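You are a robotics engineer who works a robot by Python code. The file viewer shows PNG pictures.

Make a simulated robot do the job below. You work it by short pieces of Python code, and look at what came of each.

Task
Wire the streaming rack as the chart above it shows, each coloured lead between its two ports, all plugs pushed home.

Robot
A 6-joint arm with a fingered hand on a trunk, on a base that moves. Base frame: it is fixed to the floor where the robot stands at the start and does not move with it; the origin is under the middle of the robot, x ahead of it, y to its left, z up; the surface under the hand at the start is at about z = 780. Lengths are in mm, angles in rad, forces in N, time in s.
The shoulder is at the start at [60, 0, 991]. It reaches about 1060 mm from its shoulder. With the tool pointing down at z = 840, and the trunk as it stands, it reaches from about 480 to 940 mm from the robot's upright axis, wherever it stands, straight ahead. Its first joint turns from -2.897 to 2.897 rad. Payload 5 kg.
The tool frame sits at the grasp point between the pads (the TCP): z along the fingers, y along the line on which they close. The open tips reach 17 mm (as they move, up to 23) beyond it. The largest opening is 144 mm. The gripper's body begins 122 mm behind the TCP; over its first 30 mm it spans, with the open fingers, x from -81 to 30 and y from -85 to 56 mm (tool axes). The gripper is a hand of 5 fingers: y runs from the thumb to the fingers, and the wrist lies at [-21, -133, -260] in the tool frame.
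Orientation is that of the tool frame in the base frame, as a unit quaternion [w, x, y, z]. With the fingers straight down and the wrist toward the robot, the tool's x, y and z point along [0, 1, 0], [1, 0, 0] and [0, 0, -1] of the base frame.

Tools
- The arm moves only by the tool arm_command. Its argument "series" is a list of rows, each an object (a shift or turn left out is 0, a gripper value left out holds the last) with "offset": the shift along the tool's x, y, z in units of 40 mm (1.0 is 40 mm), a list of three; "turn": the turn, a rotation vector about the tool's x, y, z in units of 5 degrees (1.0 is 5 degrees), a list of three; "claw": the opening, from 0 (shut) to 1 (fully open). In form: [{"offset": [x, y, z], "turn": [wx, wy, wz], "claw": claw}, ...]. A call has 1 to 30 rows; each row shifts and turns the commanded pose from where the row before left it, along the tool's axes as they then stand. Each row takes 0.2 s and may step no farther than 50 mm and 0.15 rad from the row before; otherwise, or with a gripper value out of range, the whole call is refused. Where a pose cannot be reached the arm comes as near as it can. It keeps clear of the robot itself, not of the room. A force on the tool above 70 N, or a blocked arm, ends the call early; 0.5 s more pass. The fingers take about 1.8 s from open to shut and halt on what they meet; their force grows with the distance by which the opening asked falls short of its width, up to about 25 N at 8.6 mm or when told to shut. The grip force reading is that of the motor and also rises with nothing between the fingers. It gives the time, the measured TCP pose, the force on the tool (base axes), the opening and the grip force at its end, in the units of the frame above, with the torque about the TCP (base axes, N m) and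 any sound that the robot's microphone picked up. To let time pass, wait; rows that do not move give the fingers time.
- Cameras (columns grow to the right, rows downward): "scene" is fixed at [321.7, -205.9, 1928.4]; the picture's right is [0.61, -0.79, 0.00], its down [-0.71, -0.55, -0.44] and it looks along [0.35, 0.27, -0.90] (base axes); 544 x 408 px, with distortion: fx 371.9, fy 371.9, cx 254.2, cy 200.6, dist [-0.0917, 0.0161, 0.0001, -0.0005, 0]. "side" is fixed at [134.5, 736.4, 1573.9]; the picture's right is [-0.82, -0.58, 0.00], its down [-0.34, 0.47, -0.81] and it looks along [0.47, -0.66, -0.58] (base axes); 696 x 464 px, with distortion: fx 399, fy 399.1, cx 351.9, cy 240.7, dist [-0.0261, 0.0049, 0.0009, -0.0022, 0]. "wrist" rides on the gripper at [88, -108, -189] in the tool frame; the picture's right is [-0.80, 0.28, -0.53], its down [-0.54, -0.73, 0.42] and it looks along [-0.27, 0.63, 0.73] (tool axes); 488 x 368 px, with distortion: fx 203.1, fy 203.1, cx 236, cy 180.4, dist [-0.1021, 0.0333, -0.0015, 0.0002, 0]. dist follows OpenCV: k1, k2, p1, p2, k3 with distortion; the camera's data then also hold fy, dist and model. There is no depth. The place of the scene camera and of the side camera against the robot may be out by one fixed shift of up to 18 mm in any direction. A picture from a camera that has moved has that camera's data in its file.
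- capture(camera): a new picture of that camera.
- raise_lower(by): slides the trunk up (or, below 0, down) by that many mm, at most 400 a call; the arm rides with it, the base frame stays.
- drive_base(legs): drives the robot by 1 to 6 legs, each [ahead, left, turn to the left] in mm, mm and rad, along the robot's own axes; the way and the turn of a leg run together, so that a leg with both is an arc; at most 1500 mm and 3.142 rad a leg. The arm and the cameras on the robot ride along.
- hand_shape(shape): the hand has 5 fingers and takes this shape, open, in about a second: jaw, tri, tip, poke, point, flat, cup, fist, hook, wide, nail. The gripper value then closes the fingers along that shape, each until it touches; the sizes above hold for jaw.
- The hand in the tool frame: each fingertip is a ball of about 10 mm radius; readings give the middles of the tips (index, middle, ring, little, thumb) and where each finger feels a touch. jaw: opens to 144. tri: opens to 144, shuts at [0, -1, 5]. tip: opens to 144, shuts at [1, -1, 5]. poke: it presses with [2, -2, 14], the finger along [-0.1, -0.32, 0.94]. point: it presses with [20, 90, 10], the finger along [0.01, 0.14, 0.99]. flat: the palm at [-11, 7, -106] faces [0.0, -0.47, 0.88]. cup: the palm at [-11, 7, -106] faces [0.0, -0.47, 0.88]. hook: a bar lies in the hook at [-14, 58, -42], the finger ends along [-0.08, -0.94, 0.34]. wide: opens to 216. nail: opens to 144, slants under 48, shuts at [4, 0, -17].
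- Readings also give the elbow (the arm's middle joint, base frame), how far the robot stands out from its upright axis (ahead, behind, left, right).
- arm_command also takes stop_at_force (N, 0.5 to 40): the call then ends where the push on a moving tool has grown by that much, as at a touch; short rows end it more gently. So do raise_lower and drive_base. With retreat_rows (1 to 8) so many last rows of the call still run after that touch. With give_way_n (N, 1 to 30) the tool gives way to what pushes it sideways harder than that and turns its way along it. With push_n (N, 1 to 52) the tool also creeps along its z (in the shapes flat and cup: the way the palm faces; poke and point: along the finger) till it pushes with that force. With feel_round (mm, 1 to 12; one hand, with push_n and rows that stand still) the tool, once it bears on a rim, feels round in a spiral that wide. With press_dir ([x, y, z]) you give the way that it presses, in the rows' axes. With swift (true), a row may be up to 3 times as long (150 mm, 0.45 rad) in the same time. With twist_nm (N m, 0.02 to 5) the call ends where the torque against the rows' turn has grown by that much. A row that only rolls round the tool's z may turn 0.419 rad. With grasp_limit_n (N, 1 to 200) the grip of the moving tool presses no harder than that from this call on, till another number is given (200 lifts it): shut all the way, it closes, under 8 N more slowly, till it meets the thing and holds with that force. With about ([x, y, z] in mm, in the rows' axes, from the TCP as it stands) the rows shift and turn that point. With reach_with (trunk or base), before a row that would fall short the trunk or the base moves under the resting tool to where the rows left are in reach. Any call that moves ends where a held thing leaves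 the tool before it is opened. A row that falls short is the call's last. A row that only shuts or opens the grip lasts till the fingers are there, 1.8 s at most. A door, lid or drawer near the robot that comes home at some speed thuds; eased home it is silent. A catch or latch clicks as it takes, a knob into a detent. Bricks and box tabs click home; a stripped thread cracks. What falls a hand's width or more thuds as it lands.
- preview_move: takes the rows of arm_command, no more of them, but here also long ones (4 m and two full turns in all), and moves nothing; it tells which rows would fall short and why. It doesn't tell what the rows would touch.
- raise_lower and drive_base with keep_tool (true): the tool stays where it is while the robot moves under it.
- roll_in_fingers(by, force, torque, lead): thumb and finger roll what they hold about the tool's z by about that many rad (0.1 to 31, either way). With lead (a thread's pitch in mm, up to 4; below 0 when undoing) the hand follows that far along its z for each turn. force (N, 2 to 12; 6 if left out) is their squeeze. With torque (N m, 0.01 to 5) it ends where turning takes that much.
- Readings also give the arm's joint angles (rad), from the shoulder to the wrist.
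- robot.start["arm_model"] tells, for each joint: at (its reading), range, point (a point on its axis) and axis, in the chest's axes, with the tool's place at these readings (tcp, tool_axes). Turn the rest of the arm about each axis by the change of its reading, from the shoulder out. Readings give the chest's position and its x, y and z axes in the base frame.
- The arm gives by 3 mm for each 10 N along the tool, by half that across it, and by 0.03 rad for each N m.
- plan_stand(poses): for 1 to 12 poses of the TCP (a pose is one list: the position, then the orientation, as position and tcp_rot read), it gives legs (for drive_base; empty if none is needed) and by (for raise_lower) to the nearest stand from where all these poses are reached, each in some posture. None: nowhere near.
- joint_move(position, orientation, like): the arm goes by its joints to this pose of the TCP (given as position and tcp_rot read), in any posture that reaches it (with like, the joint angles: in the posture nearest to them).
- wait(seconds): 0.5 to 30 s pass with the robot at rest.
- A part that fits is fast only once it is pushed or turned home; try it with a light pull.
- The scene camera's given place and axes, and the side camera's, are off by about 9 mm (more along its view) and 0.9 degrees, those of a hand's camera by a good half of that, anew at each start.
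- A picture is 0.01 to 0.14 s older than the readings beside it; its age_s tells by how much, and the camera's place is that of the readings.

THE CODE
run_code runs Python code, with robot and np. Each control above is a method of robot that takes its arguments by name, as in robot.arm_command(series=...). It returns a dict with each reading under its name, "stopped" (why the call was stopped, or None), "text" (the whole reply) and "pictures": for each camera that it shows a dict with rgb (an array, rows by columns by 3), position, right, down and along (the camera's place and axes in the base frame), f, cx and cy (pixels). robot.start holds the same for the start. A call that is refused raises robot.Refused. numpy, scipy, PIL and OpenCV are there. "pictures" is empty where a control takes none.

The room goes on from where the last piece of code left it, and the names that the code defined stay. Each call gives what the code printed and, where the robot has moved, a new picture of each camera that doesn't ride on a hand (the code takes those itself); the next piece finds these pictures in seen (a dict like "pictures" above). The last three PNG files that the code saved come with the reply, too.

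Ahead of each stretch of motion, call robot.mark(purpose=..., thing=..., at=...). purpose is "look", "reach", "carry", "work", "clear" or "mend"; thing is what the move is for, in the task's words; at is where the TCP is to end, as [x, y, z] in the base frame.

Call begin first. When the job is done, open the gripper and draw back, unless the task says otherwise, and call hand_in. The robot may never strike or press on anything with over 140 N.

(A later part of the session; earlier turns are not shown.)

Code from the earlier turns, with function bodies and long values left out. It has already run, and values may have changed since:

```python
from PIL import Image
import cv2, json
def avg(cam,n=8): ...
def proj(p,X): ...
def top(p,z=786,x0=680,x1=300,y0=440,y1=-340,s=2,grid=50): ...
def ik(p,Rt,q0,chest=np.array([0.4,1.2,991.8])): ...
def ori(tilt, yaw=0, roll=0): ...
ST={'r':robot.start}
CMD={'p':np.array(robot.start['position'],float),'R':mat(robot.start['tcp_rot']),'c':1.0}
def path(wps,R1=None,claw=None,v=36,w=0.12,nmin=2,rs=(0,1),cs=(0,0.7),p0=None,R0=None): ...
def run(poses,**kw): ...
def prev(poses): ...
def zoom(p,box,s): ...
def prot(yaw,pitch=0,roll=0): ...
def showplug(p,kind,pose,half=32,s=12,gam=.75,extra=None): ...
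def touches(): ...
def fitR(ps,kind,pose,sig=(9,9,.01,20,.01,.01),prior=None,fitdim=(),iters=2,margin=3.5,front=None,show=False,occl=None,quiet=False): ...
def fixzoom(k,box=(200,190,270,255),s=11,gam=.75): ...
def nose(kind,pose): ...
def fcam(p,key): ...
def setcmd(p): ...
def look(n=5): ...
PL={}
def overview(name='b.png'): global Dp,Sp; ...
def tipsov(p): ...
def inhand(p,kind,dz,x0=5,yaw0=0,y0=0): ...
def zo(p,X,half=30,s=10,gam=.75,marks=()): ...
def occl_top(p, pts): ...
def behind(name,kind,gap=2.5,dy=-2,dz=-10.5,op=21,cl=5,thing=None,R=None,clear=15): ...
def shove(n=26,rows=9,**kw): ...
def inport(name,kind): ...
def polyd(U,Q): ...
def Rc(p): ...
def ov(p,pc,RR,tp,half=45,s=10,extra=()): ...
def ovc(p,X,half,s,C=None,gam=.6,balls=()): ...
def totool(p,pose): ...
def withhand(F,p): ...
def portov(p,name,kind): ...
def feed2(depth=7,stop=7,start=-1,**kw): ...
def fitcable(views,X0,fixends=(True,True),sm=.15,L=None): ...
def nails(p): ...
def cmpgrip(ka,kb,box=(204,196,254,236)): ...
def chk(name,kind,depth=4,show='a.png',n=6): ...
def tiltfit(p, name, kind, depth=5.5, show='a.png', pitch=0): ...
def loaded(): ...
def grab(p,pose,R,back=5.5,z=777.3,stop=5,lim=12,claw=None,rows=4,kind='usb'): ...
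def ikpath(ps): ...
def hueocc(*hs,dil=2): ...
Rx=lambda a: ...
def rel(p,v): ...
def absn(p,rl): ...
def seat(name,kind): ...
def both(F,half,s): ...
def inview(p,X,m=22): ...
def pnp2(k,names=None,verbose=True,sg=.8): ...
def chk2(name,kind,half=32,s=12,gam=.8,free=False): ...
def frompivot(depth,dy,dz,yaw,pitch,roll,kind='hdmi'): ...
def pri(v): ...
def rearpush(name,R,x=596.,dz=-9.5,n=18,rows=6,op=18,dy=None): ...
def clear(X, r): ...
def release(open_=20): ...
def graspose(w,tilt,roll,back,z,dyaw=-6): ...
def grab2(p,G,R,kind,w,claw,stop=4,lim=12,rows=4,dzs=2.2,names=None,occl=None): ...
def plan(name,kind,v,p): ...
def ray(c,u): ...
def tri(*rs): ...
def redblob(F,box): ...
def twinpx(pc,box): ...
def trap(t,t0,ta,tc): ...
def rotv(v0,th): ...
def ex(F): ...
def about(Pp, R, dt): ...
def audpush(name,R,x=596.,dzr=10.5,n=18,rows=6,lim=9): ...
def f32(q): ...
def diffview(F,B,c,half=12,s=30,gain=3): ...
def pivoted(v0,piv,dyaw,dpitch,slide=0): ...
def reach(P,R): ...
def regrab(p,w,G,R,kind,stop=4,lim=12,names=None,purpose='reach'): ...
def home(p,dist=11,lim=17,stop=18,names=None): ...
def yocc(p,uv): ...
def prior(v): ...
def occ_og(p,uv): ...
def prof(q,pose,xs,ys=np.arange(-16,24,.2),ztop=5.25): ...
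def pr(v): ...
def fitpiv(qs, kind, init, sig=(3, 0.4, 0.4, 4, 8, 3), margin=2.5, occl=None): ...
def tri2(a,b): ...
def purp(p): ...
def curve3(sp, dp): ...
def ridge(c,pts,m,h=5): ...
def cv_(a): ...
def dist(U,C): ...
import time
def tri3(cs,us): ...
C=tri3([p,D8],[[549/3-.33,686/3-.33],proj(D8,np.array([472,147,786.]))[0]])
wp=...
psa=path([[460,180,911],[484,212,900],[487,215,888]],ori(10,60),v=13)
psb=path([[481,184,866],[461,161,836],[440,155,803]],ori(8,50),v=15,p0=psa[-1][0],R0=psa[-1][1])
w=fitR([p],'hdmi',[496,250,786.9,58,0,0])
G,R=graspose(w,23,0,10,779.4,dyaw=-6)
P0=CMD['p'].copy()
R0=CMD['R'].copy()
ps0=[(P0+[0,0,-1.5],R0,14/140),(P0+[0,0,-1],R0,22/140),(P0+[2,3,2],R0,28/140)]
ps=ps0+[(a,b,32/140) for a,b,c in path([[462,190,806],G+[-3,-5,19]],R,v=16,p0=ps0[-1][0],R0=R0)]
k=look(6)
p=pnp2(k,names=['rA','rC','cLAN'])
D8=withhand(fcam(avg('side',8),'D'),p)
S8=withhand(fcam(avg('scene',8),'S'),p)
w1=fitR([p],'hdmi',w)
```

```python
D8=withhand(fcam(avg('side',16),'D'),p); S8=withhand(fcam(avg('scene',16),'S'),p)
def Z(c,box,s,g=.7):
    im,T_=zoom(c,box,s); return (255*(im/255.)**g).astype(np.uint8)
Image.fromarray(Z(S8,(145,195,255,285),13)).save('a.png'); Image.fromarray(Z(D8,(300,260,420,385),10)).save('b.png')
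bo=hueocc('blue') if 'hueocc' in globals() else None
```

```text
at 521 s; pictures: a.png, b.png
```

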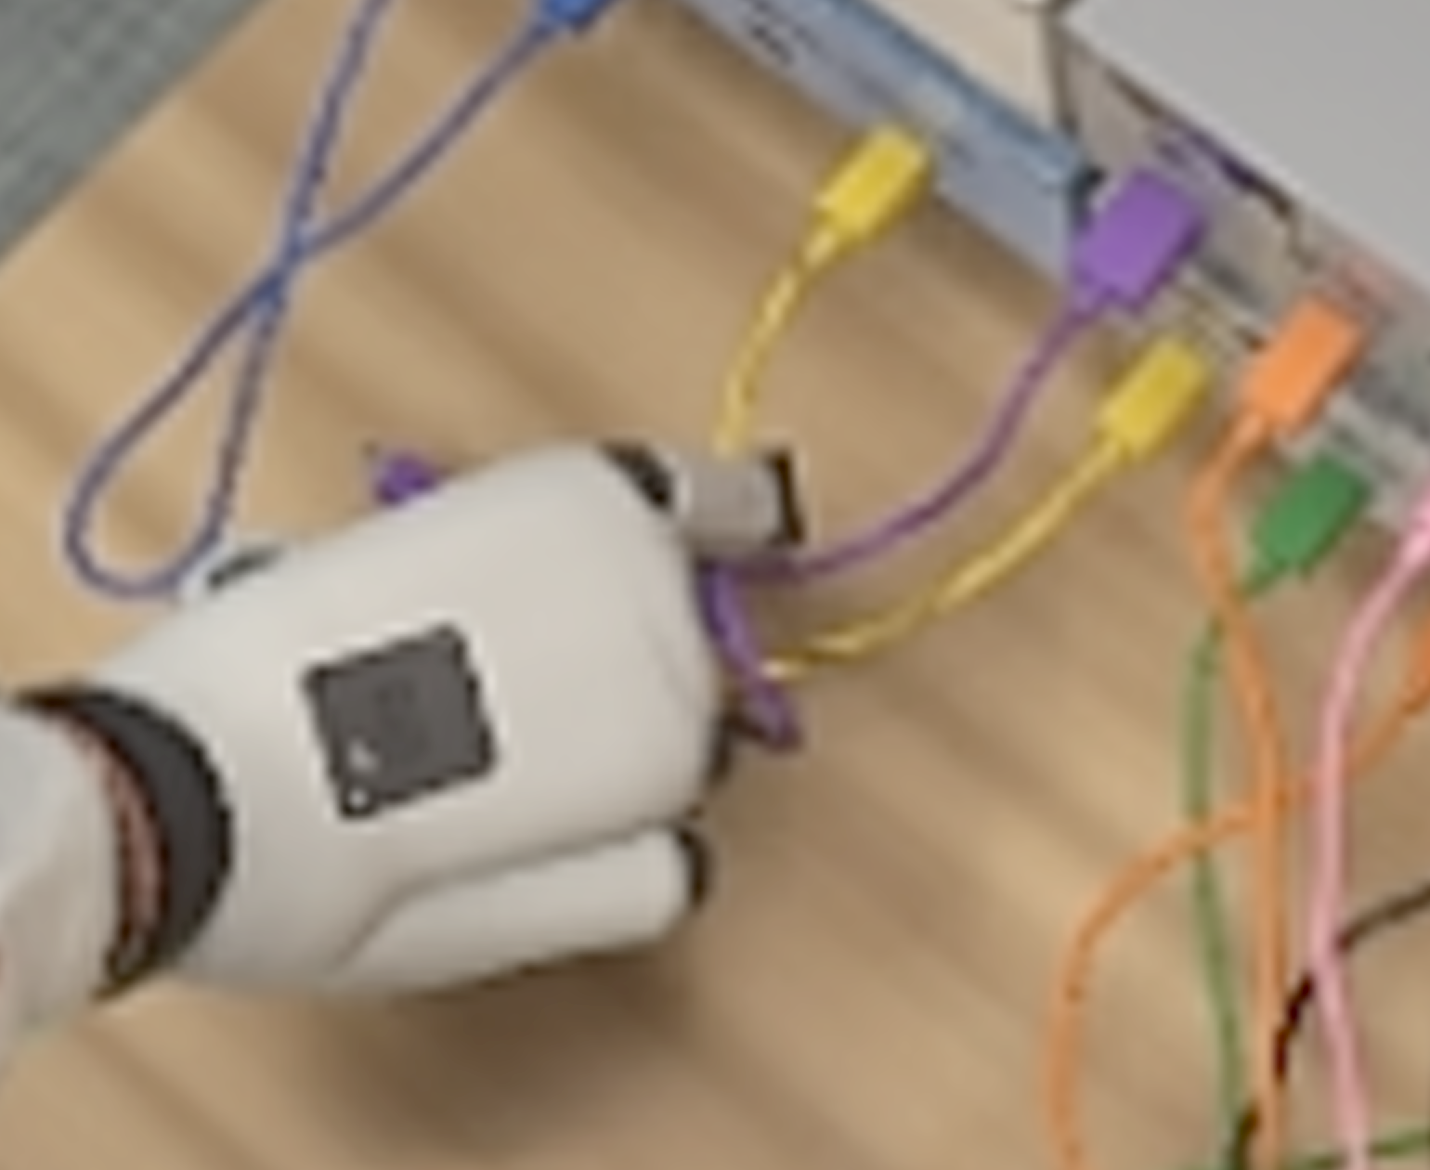

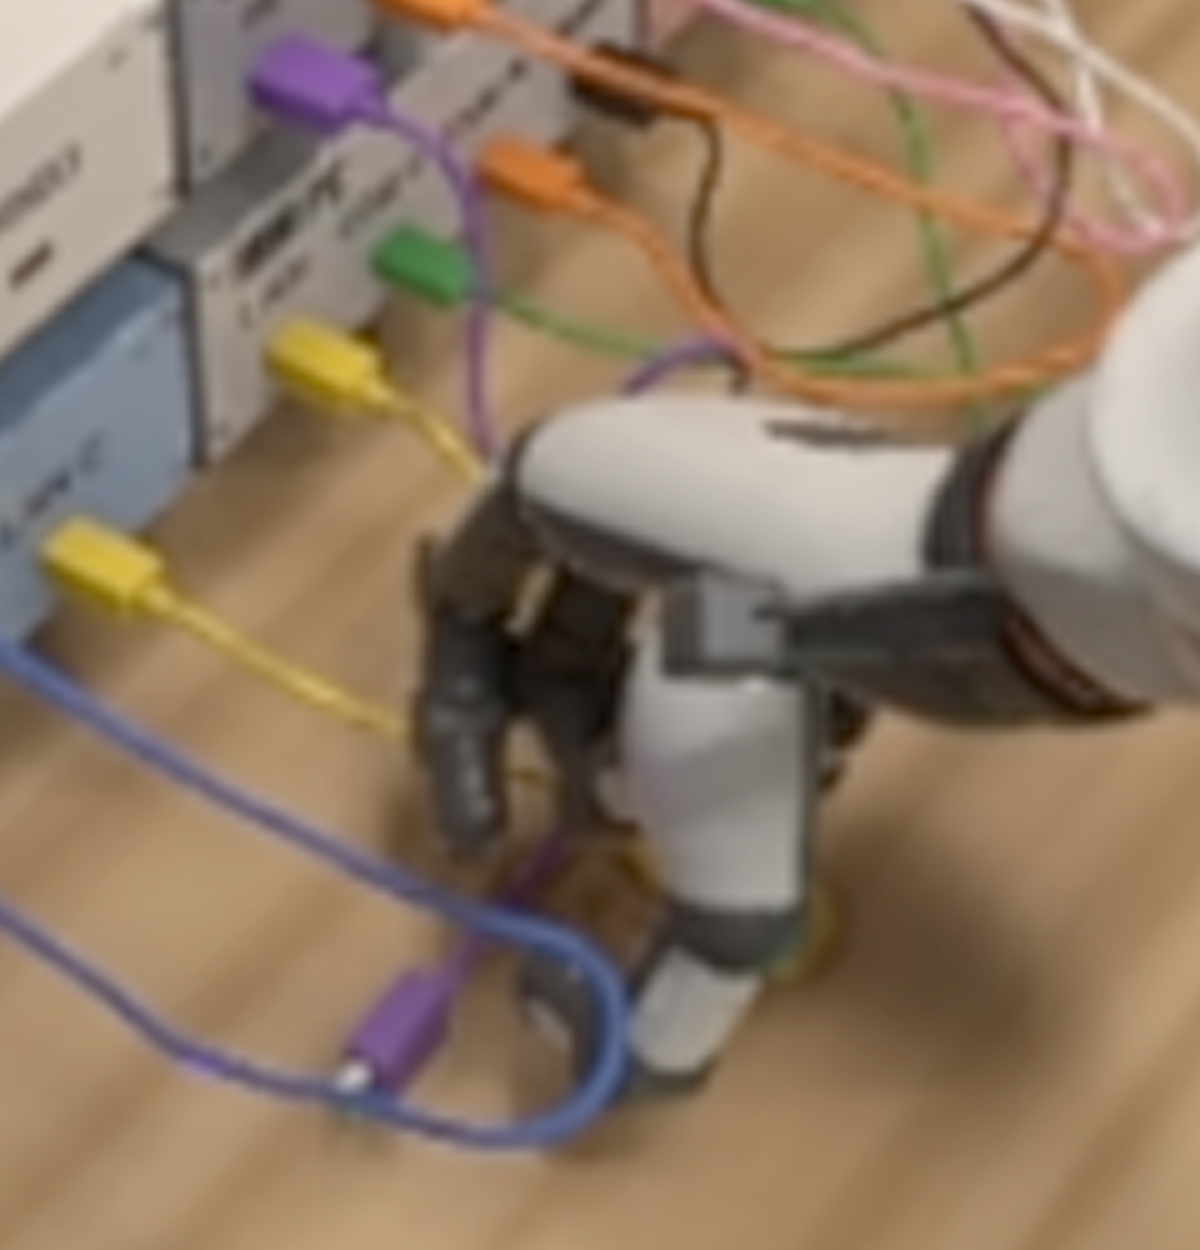

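```python
def sp(x,y): return np.array([145+x/13-.5,195+y/13-.5])
def dp(x,y): return np.array([300+x/10-.5,260+y/10-.5])
def tri4(cs,us):
    X=tri3(cs,us); return X,sum(np.linalg.norm(proj(c,X)[0]-u) for c,u in zip(cs,us))
def match(sps,dps):
    dps=np.array([dp(*d) for d in dps]); t=np.linspace(0,len(dps)-1,200); D=np.c_[np.interp(t,np.arange(len(dps)),dps[:,0]),np.interp(t,np.arange(len(dps)),dps[:,1])]
    for s in sps:
        o=[tri4([S8,D8],[sp(*s),d]) for d in D]; i=np.argmin([x[1] for x in o]); X=o[i][0]; print(s,X.round(0),round(o[i][1],2),'tool',(p['R'].T@(X-p['tcp'])).round(0))
match([(1060,340),(1020,410),(980,475),(900,530),(820,565),(750,575)],[(400,120),(450,160),(475,230),(482,330),(485,440),(500,520),(520,600)])
match([(718,590),(735,645),(765,695),(790,735),(750,722)],[(590,430),(625,390),(670,358),(720,345),(742,365),(740,392),(730,430)])
def bocc(p,pts):
    I=cv2.GaussianBlur(f32(p),(0,0),.5); m=((I[...,2]>1.45*I[...,0])&(I[...,1]>I[...,0]*1.05)).astype(np.uint8); m=cv2.dilate(m,np.ones((3,3),np.uint8))
    u=np.clip(np.round(pts).astype(int),0,[I.shape[1]-1,I.shape[0]-1]); return m[u[:,1],u[:,0]]>0
for r0 in (-75,75):
    wp=fitR([p,D8],'hdmi',[497,266,791,88,0,r0],sig=(9,9,6,20,20,30),occl=bocc,margin=2.5)
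    Image.fromarray(np.vstack([showplug(p,'hdmi',wp,half=24,s=14),showplug(D8,'hdmi',wp,half=24,s=14)])).save('a.png' if r0<0 else 'b.png')
print([ (p['tcp']+p['R']@t).round(0) for t in p['tips']])
```

```text
(1060, 340) [592. 127. 930.] 0.01 tool [  19.  145. -134.]
(1020, 410) [577. 127. 918.] 0.03 tool [   7.  132. -126.]
(980, 475) [566. 133. 888.] 0.06 tool [  -5.  120. -100.]
(900, 530) [552. 149. 855.] 0.03 tool [-12.  99. -67.]
(820, 565) [537. 163. 842.] 0.02 tool [-15.  79. -53.]
(750, 575) [525. 174. 843.] 0.46 tool [-12.  63. -53.]
(718, 590) [503. 153. 914.] 0.01 tool [ -12.   56. -130.]
(735, 645) [496. 140. 916.] 0.03 tool [ -24.   57. -138.]
(765, 695) [493. 130. 907.] 0.01 tool [ -37.   60. -133.]
(790, 735) [494. 128. 881.] 0.36 tool [ -48.   62. -109.]
(750, 722) [490. 135. 888.] 0.59 tool [ -42.   55. -115.]
hdmi pose [495.74 266.32 793.91  90.98  -0.6  -91.55] sd [0.14 0.07 0.31 0.18 0.3  0.27] rms 1.07 {}
hdmi pose [497.12 265.79 791.2   89.4   -2.34  90.86] sd [0.13 0.05 0.28 0.18 0.31 0.26] rms 1.17 {}
[array([510., 217., 815.]), array([464., 206., 856.]), array([447., 188., 857.]), array([436., 173., 860.]), array([464., 246., 817.])]
at 521 s; pictures: a.png, b.png
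```

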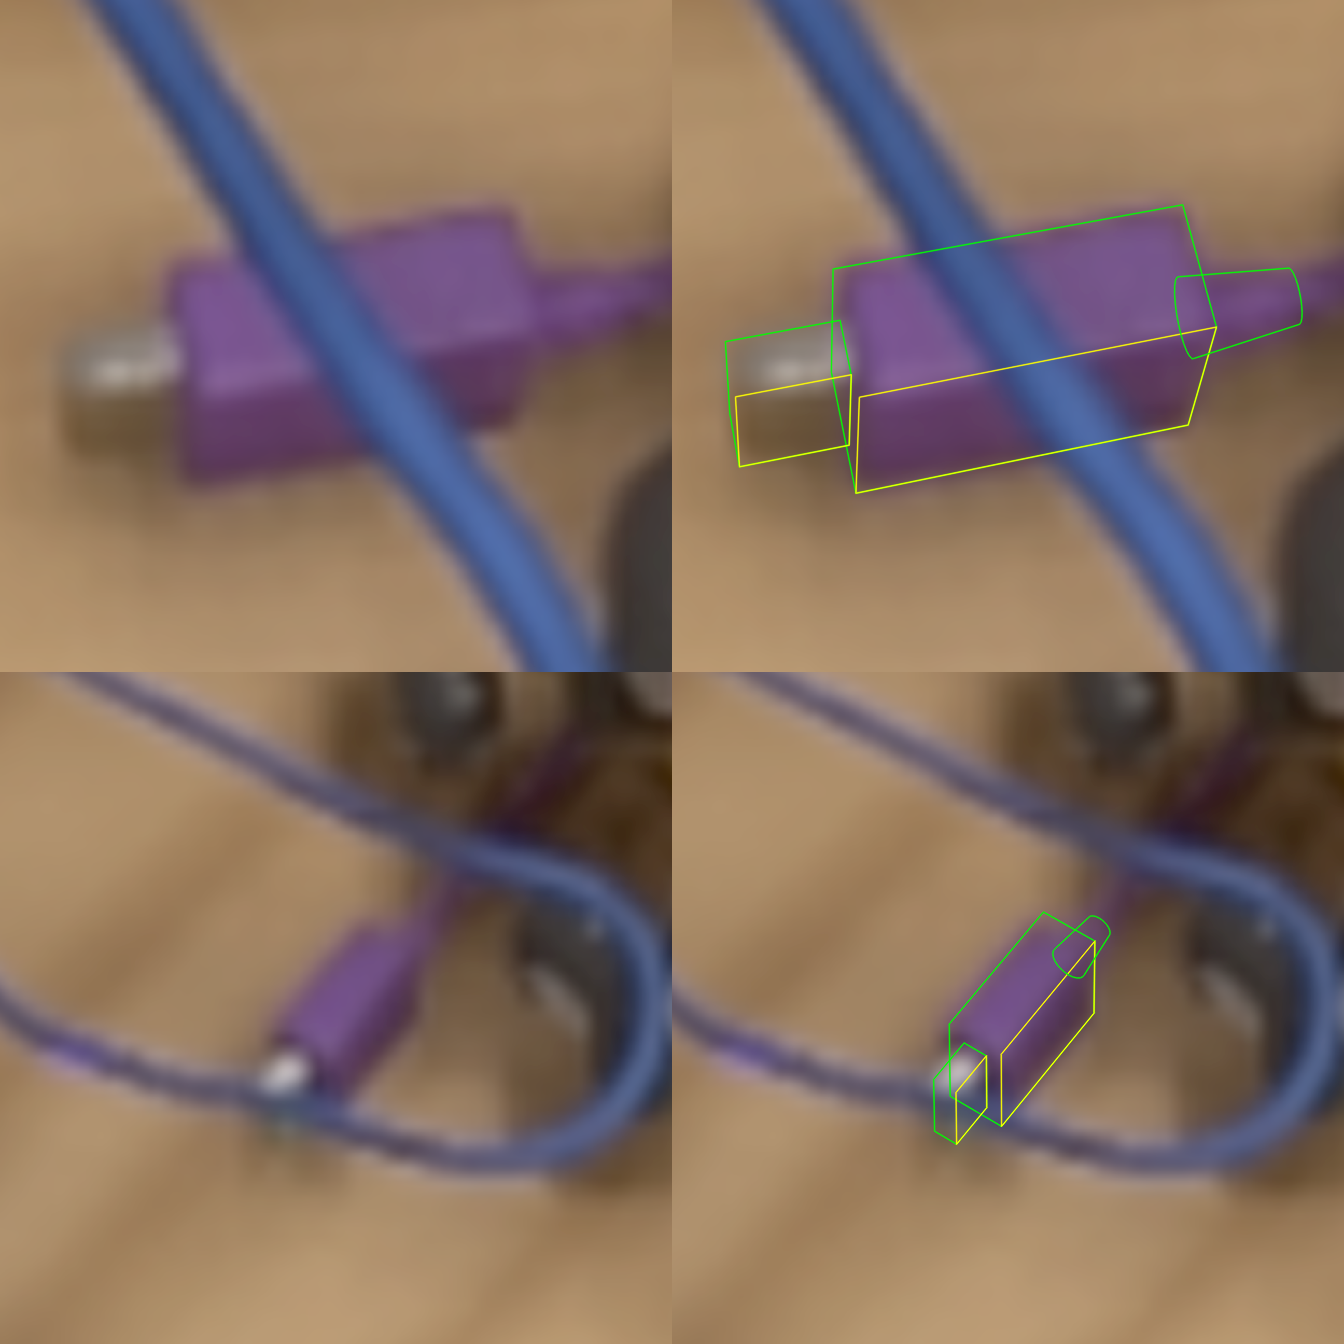

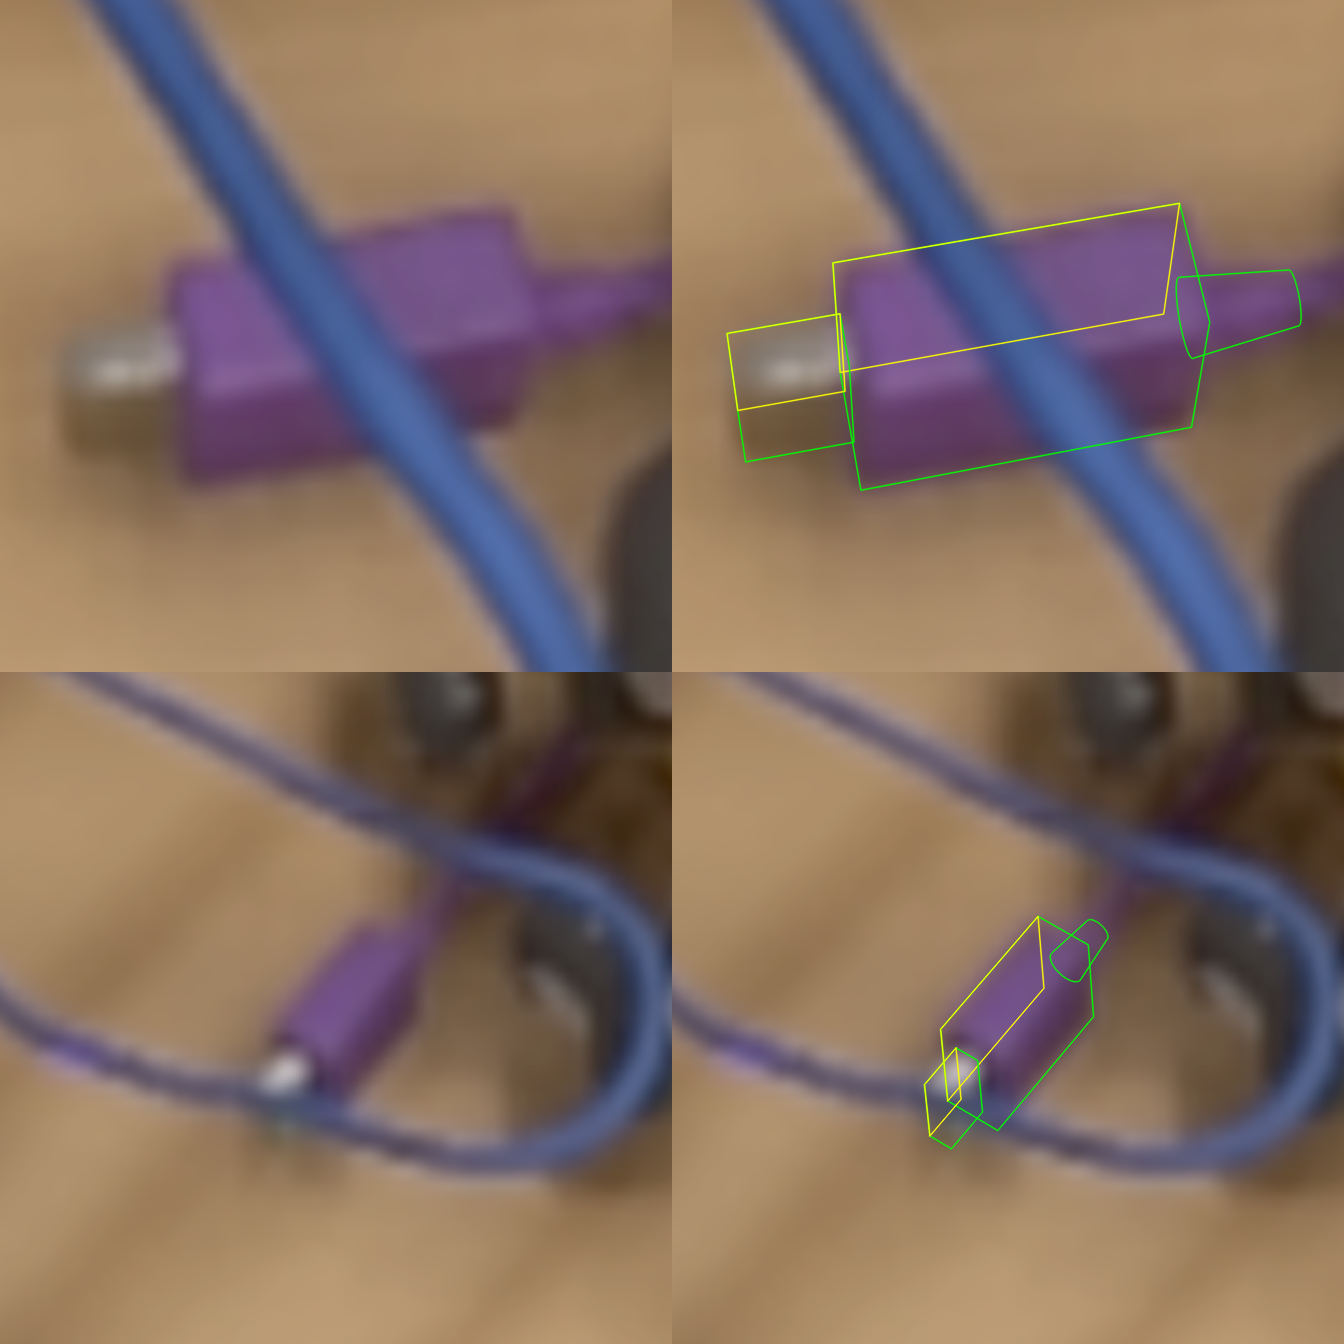

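```python
setcmd(p); E=np.array([458,238,872.]); R=ori(20,62)
ps=path([[472,238,815],[460,238,845],E],R,v=14); ikpath(ps); prev(ps)
robot.mark(purpose='mend',thing=PL['thing'],at=[float(x) for x in E])
r=run(ps); touches()
time.sleep(1.5)
k=look(6); p=pnp2(k,names=['rA','rC','cLAN'])
D8=withhand(fcam(avg('side',8),'D'),p); S8=withhand(fcam(avg('scene',8),'S'),p)
Image.fromarray(np.hstack([top(D8,z=786,x0=640,x1=360,y0=360,y1=20,s=2.6,grid=20),top(S8,z=786,x0=640,x1=360,y0=360,y1=20,s=2.6,grid=20)])).save('b.png')
Image.fromarray(np.array(Image.fromarray(p['rgb']).resize((1464,1104),Image.LANCZOS))).save('c.png')
```

```text
max err 9.991976301980042e-13
every row is in reach
fingertips at the last pose, as now bent (base frame): [[480.0, 223.0, 888.0], [437.0, 210.0, 931.0], [421.0, 190.0, 935.0], [411.0, 174.0, 938.0], [431.0, 248.0, 890.0]]
t 522.8 p [458.3, 240.0, 872.9] F [0.1, 0.2, 1.5] T [-0.02, 0.03, 0.0] open 33.7 grip 0.1 stop None
  > joints allow a turn about the tool's z of: [3.142, -0.175]
   meas-cmd [0.3 2.  0.9] deg [ 0.03  0.15 -0.25] tips [2.8, 26.9, -16.2] [3.4, -27.8, -18.5]
pnp2 191 ['rA', 'rC', 'cLAN'] 12 d [1.2  1.72 0.98] sd [0.28 0.21 0.24] res [-1.1 -0.9 -1.2 -1.5  0.2 -0.6  0.4  0.1  0.3  0.3  0.5  0.1 -0.   0.3 -0.3 -0.2  0.3  0.2 -0.7  0.3  0.6 -0.2 -0.5 -0.2 -0.2  0.5 -0.2  0.   0.2 -0.1] true tcp [458.25 239.   872.7 ] cmd [458. 238. 872.]
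at 524 s; pictures: scene, side, b.png, c.png
```

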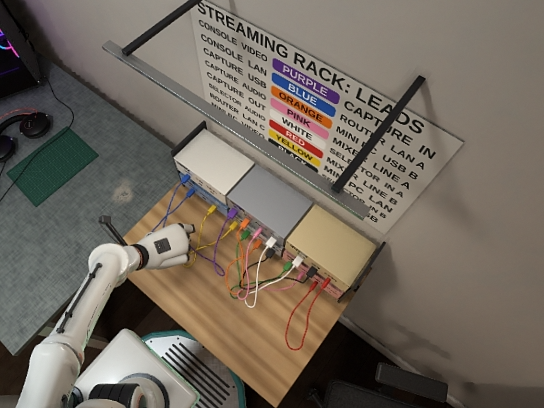

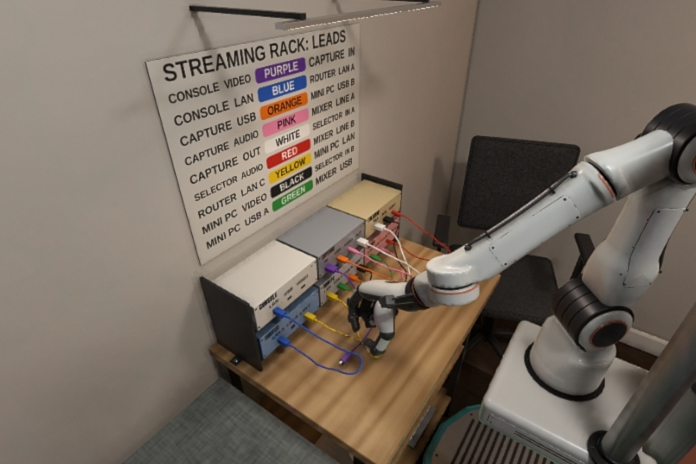

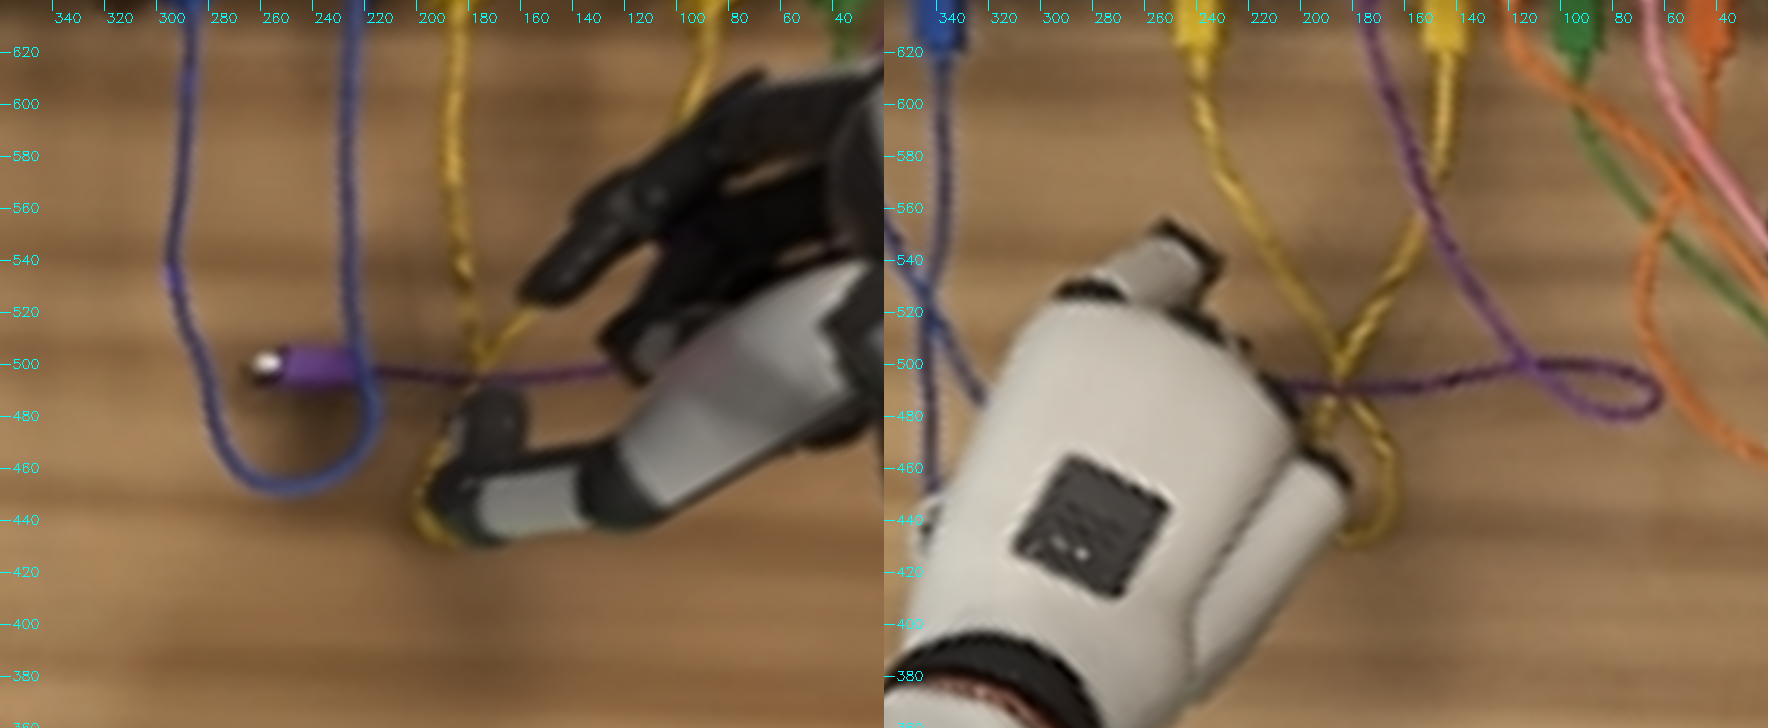

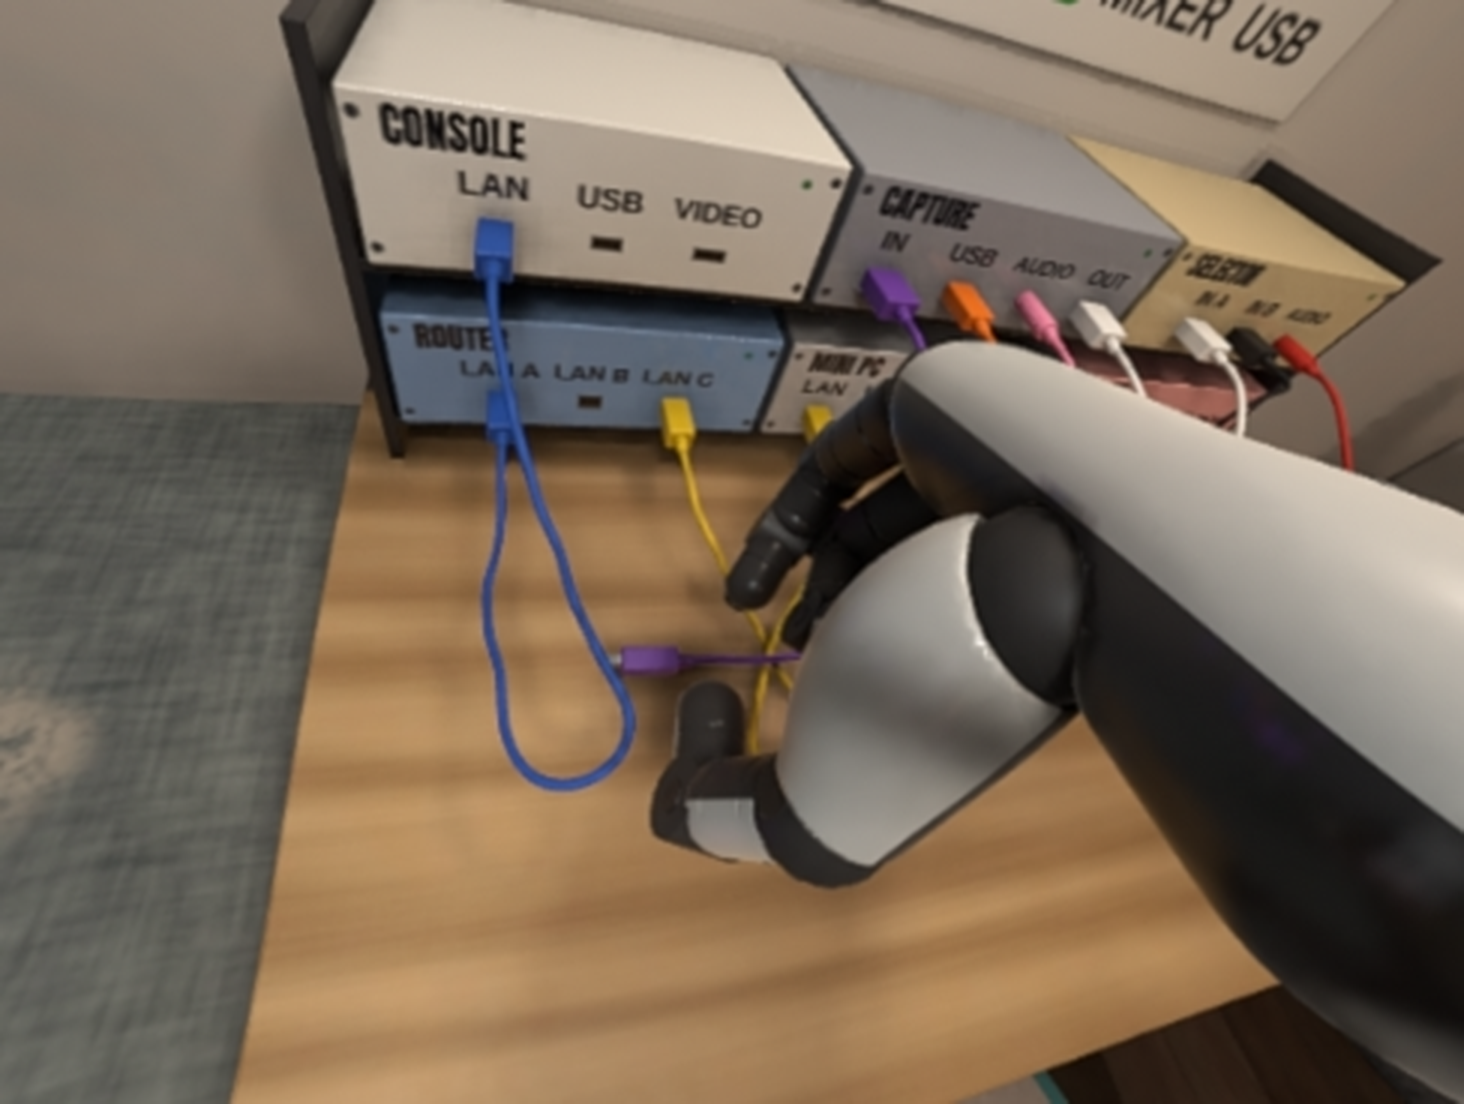

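```python
wp=fitR([p,D8],'hdmi',[497,241,792,88,0,90],sig=(9,9,3,20,20,3),occl=bocc,margin=2.5)
wq=fitR([p,D8],'hdmi',[497,241,792,88,0,-90],sig=(9,9,3,20,20,3),occl=bocc,margin=2.5)
Image.fromarray(np.vstack([showplug(p,'hdmi',wq,half=24,s=14),showplug(D8,'hdmi',wq,half=24,s=14)])).save('a.png')
q0=np.array(ST['r']['joint angles'])
for G in ([490,234,789],[474,234,789],[480,232,779.4]):
  for tilt in (12,16,20,23):
    out=[]; q=q0.copy()
    for yaw in (62,68,74,80):
        R=ori(tilt,yaw); q,e=ik(np.array(G,float),R,q)
        out.append('%d:(%.2f %.2f %.2f %.2f e%.0f)'%(yaw,q[3],q[4],q[5],q[6],e))
    print(G,tilt,' '.join(out))
```

```text
hdmi pose [493.48 246.46 797.13  82.89  -5.44  73.84] sd [0.16 0.08 0.35 0.3  0.51 0.36] rms 1.32 {}
hdmi pose [492.44 245.5  795.87  81.94 -11.52 -96.74] sd [0.2  0.13 0.42 0.28 0.39 0.61] rms 1.22 {}
[490, 234, 789] 12 62:(2.37 -1.39 0.64 2.14 e0) 68:(2.40 -1.44 0.54 2.12 e0) 74:(2.42 -1.50 0.44 2.11 e0) 80:(2.43 -1.56 0.34 2.11 e0)
[490, 234, 789] 16 62:(2.42 -1.51 0.57 2.31 e0) 68:(2.44 -1.58 0.47 2.32 e0) 74:(2.46 -1.68 0.37 2.34 e0) 80:(2.47 -1.81 0.26 2.41 e0)
[490, 234, 789] 20 62:(2.47 -1.67 0.52 2.52 e0) 68:(2.49 -1.79 0.42 2.57 e0) 74:(2.50 -1.96 0.32 2.66 e0) 80:(2.50 -2.24 0.22 2.86 e0)
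[490, 234, 789] 23 62:(2.50 -1.82 0.49 2.71 e0) 68:(2.52 -1.99 0.39 2.79 e0) 74:(2.53 -2.23 0.30 2.95 e0) 80:(2.51 -2.36 0.21 3.00 e6)
[474, 234, 789] 12 62:(2.41 -1.39 0.66 2.16 e0) 68:(2.44 -1.44 0.56 2.14 e0) 74:(2.46 -1.50 0.46 2.13 e0) 80:(2.47 -1.57 0.35 2.13 e0)
[474, 234, 789] 16 62:(2.46 -1.51 0.59 2.33 e0) 68:(2.48 -1.58 0.49 2.34 e0) 74:(2.50 -1.68 0.39 2.36 e0) 80:(2.51 -1.81 0.28 2.42 e0)
[474, 234, 789] 20 62:(2.50 -1.67 0.54 2.54 e0) 68:(2.53 -1.78 0.44 2.58 e0) 74:(2.54 -1.95 0.34 2.66 e0) 80:(2.54 -2.21 0.24 2.84 e0)
[474, 234, 789] 23 62:(2.54 -1.81 0.51 2.71 e0) 68:(2.56 -1.97 0.41 2.79 e0) 74:(2.57 -2.20 0.32 2.94 e0) 80:(2.55 -2.35 0.23 3.00 e5)
[480, 232, 779.4] 12 62:(2.40 -1.44 0.64 2.21 e0) 68:(2.43 -1.50 0.54 2.20 e0) 74:(2.45 -1.57 0.44 2.20 e0) 80:(2.46 -1.66 0.34 2.22 e0)
[480, 232, 779.4] 16 62:(2.45 -1.56 0.58 2.39 e0) 68:(2.47 -1.66 0.48 2.41 e0) 74:(2.49 -1.77 0.38 2.45 e0) 80:(2.50 -1.95 0.28 2.54 e0)
[480, 232, 779.4] 20 62:(2.50 -1.73 0.53 2.60 e0) 68:(2.52 -1.87 0.43 2.66 e0) 74:(2.53 -2.06 0.34 2.77 e0) 80:(2.53 -2.36 0.25 2.98 e0)
[480, 232, 779.4] 23 62:(2.53 -1.89 0.51 2.79 e0) 68:(2.55 -2.07 0.42 2.88 e0) 74:(2.55 -2.28 0.33 3.00 e1) 80:(2.53 -2.36 0.24 3.00 e8)
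at 524 s; pictures: a.png
```

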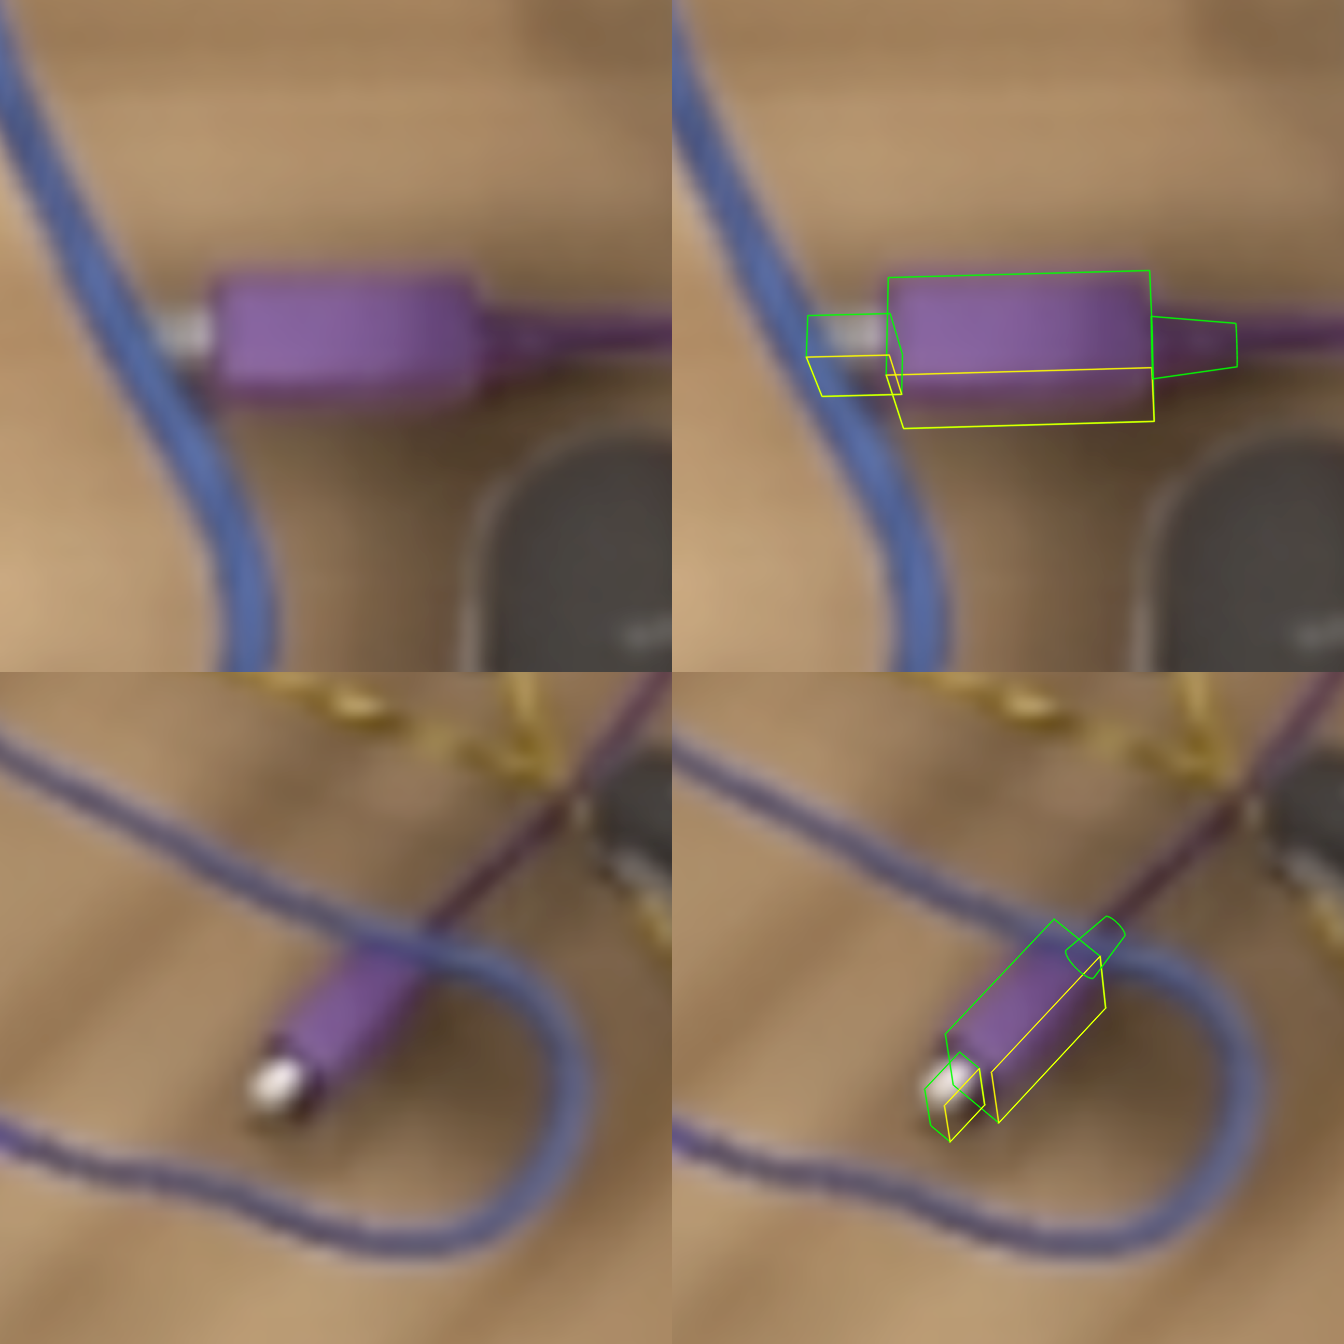

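```python
setcmd(p); R=ori(16,72)
psa=path([[482,249,835],[490,252,805],[490,252,792]],R,v=15,rs=(0,.7))
psb=path([[466,253,790.5]],R,v=6,p0=psa[-1][0],R0=R)
ps=psa+psb; ikpath(ps); prev(ps)
robot.mark(purpose='mend',thing=PL['thing'],at=[466.,253.,790.5])
r=run(ps); touches()
k=look(6); p=pnp2(k,names=['rA','rC','cLAN'])
D8=withhand(fcam(avg('side',8),'D'),p); S8=withhand(fcam(avg('scene',8),'S'),p)
Image.fromarray(np.hstack([top(D8,z=786,x0=640,x1=360,y0=360,y1=20,s=2.6,grid=20),top(S8,z=786,x0=640,x1=360,y0=360,y1=20,s=2.6,grid=20)])).save('b.png')
Image.fromarray(np.array(Image.fromarray(p['rgb']).resize((1464,1104),Image.LANCZOS))).save('c.png')
Image.fromarray(fixzoom(k,(195,170,285,250),12,.6)).save('a.png')
```

```text
max err 7.202106945094443e-12
every row is in reach
fingertips at the last pose, as now bent (base frame): [[491.0, 241.0, 806.0], [451.0, 224.0, 851.0], [439.0, 202.0, 857.0], [432.0, 185.0, 861.0], [438.0, 258.0, 808.0]]
t 526.7 p [466.7, 251.5, 789.5] F [-0.6, 0.2, 0.3] T [0.01, -0.01, 0.02] open 33.7 grip 0.0 stop None
  > joints allow a turn about the tool's z of: [3.316, -0.175]
   meas-cmd [ 0.7 -1.5 -1. ] deg [-0.23 -0.23 -0.04] tips [2.8, 26.9, -16.2] [3.4, -27.8, -18.5]
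pnp2 192 ['rA'] 12 d [1.28 1.55 0.29] sd [0.29 0.23 0.2 ] res [-0.6 -1.3  0.1  0.2 -0.1  0.4  0.2  0.4  0.3  0.6 -0.3 -0.  -0.5  0.1  0.2 -0.3  0.4 -0.1  0.5 -0.2 -0.3 -0.6 -0.2 -0.6  0.2  0. ] true tcp [466.94 251.57 789.58] cmd [466.  253.  790.5]
at 527 s; pictures: scene, side, b.png, c.png, a.png
```

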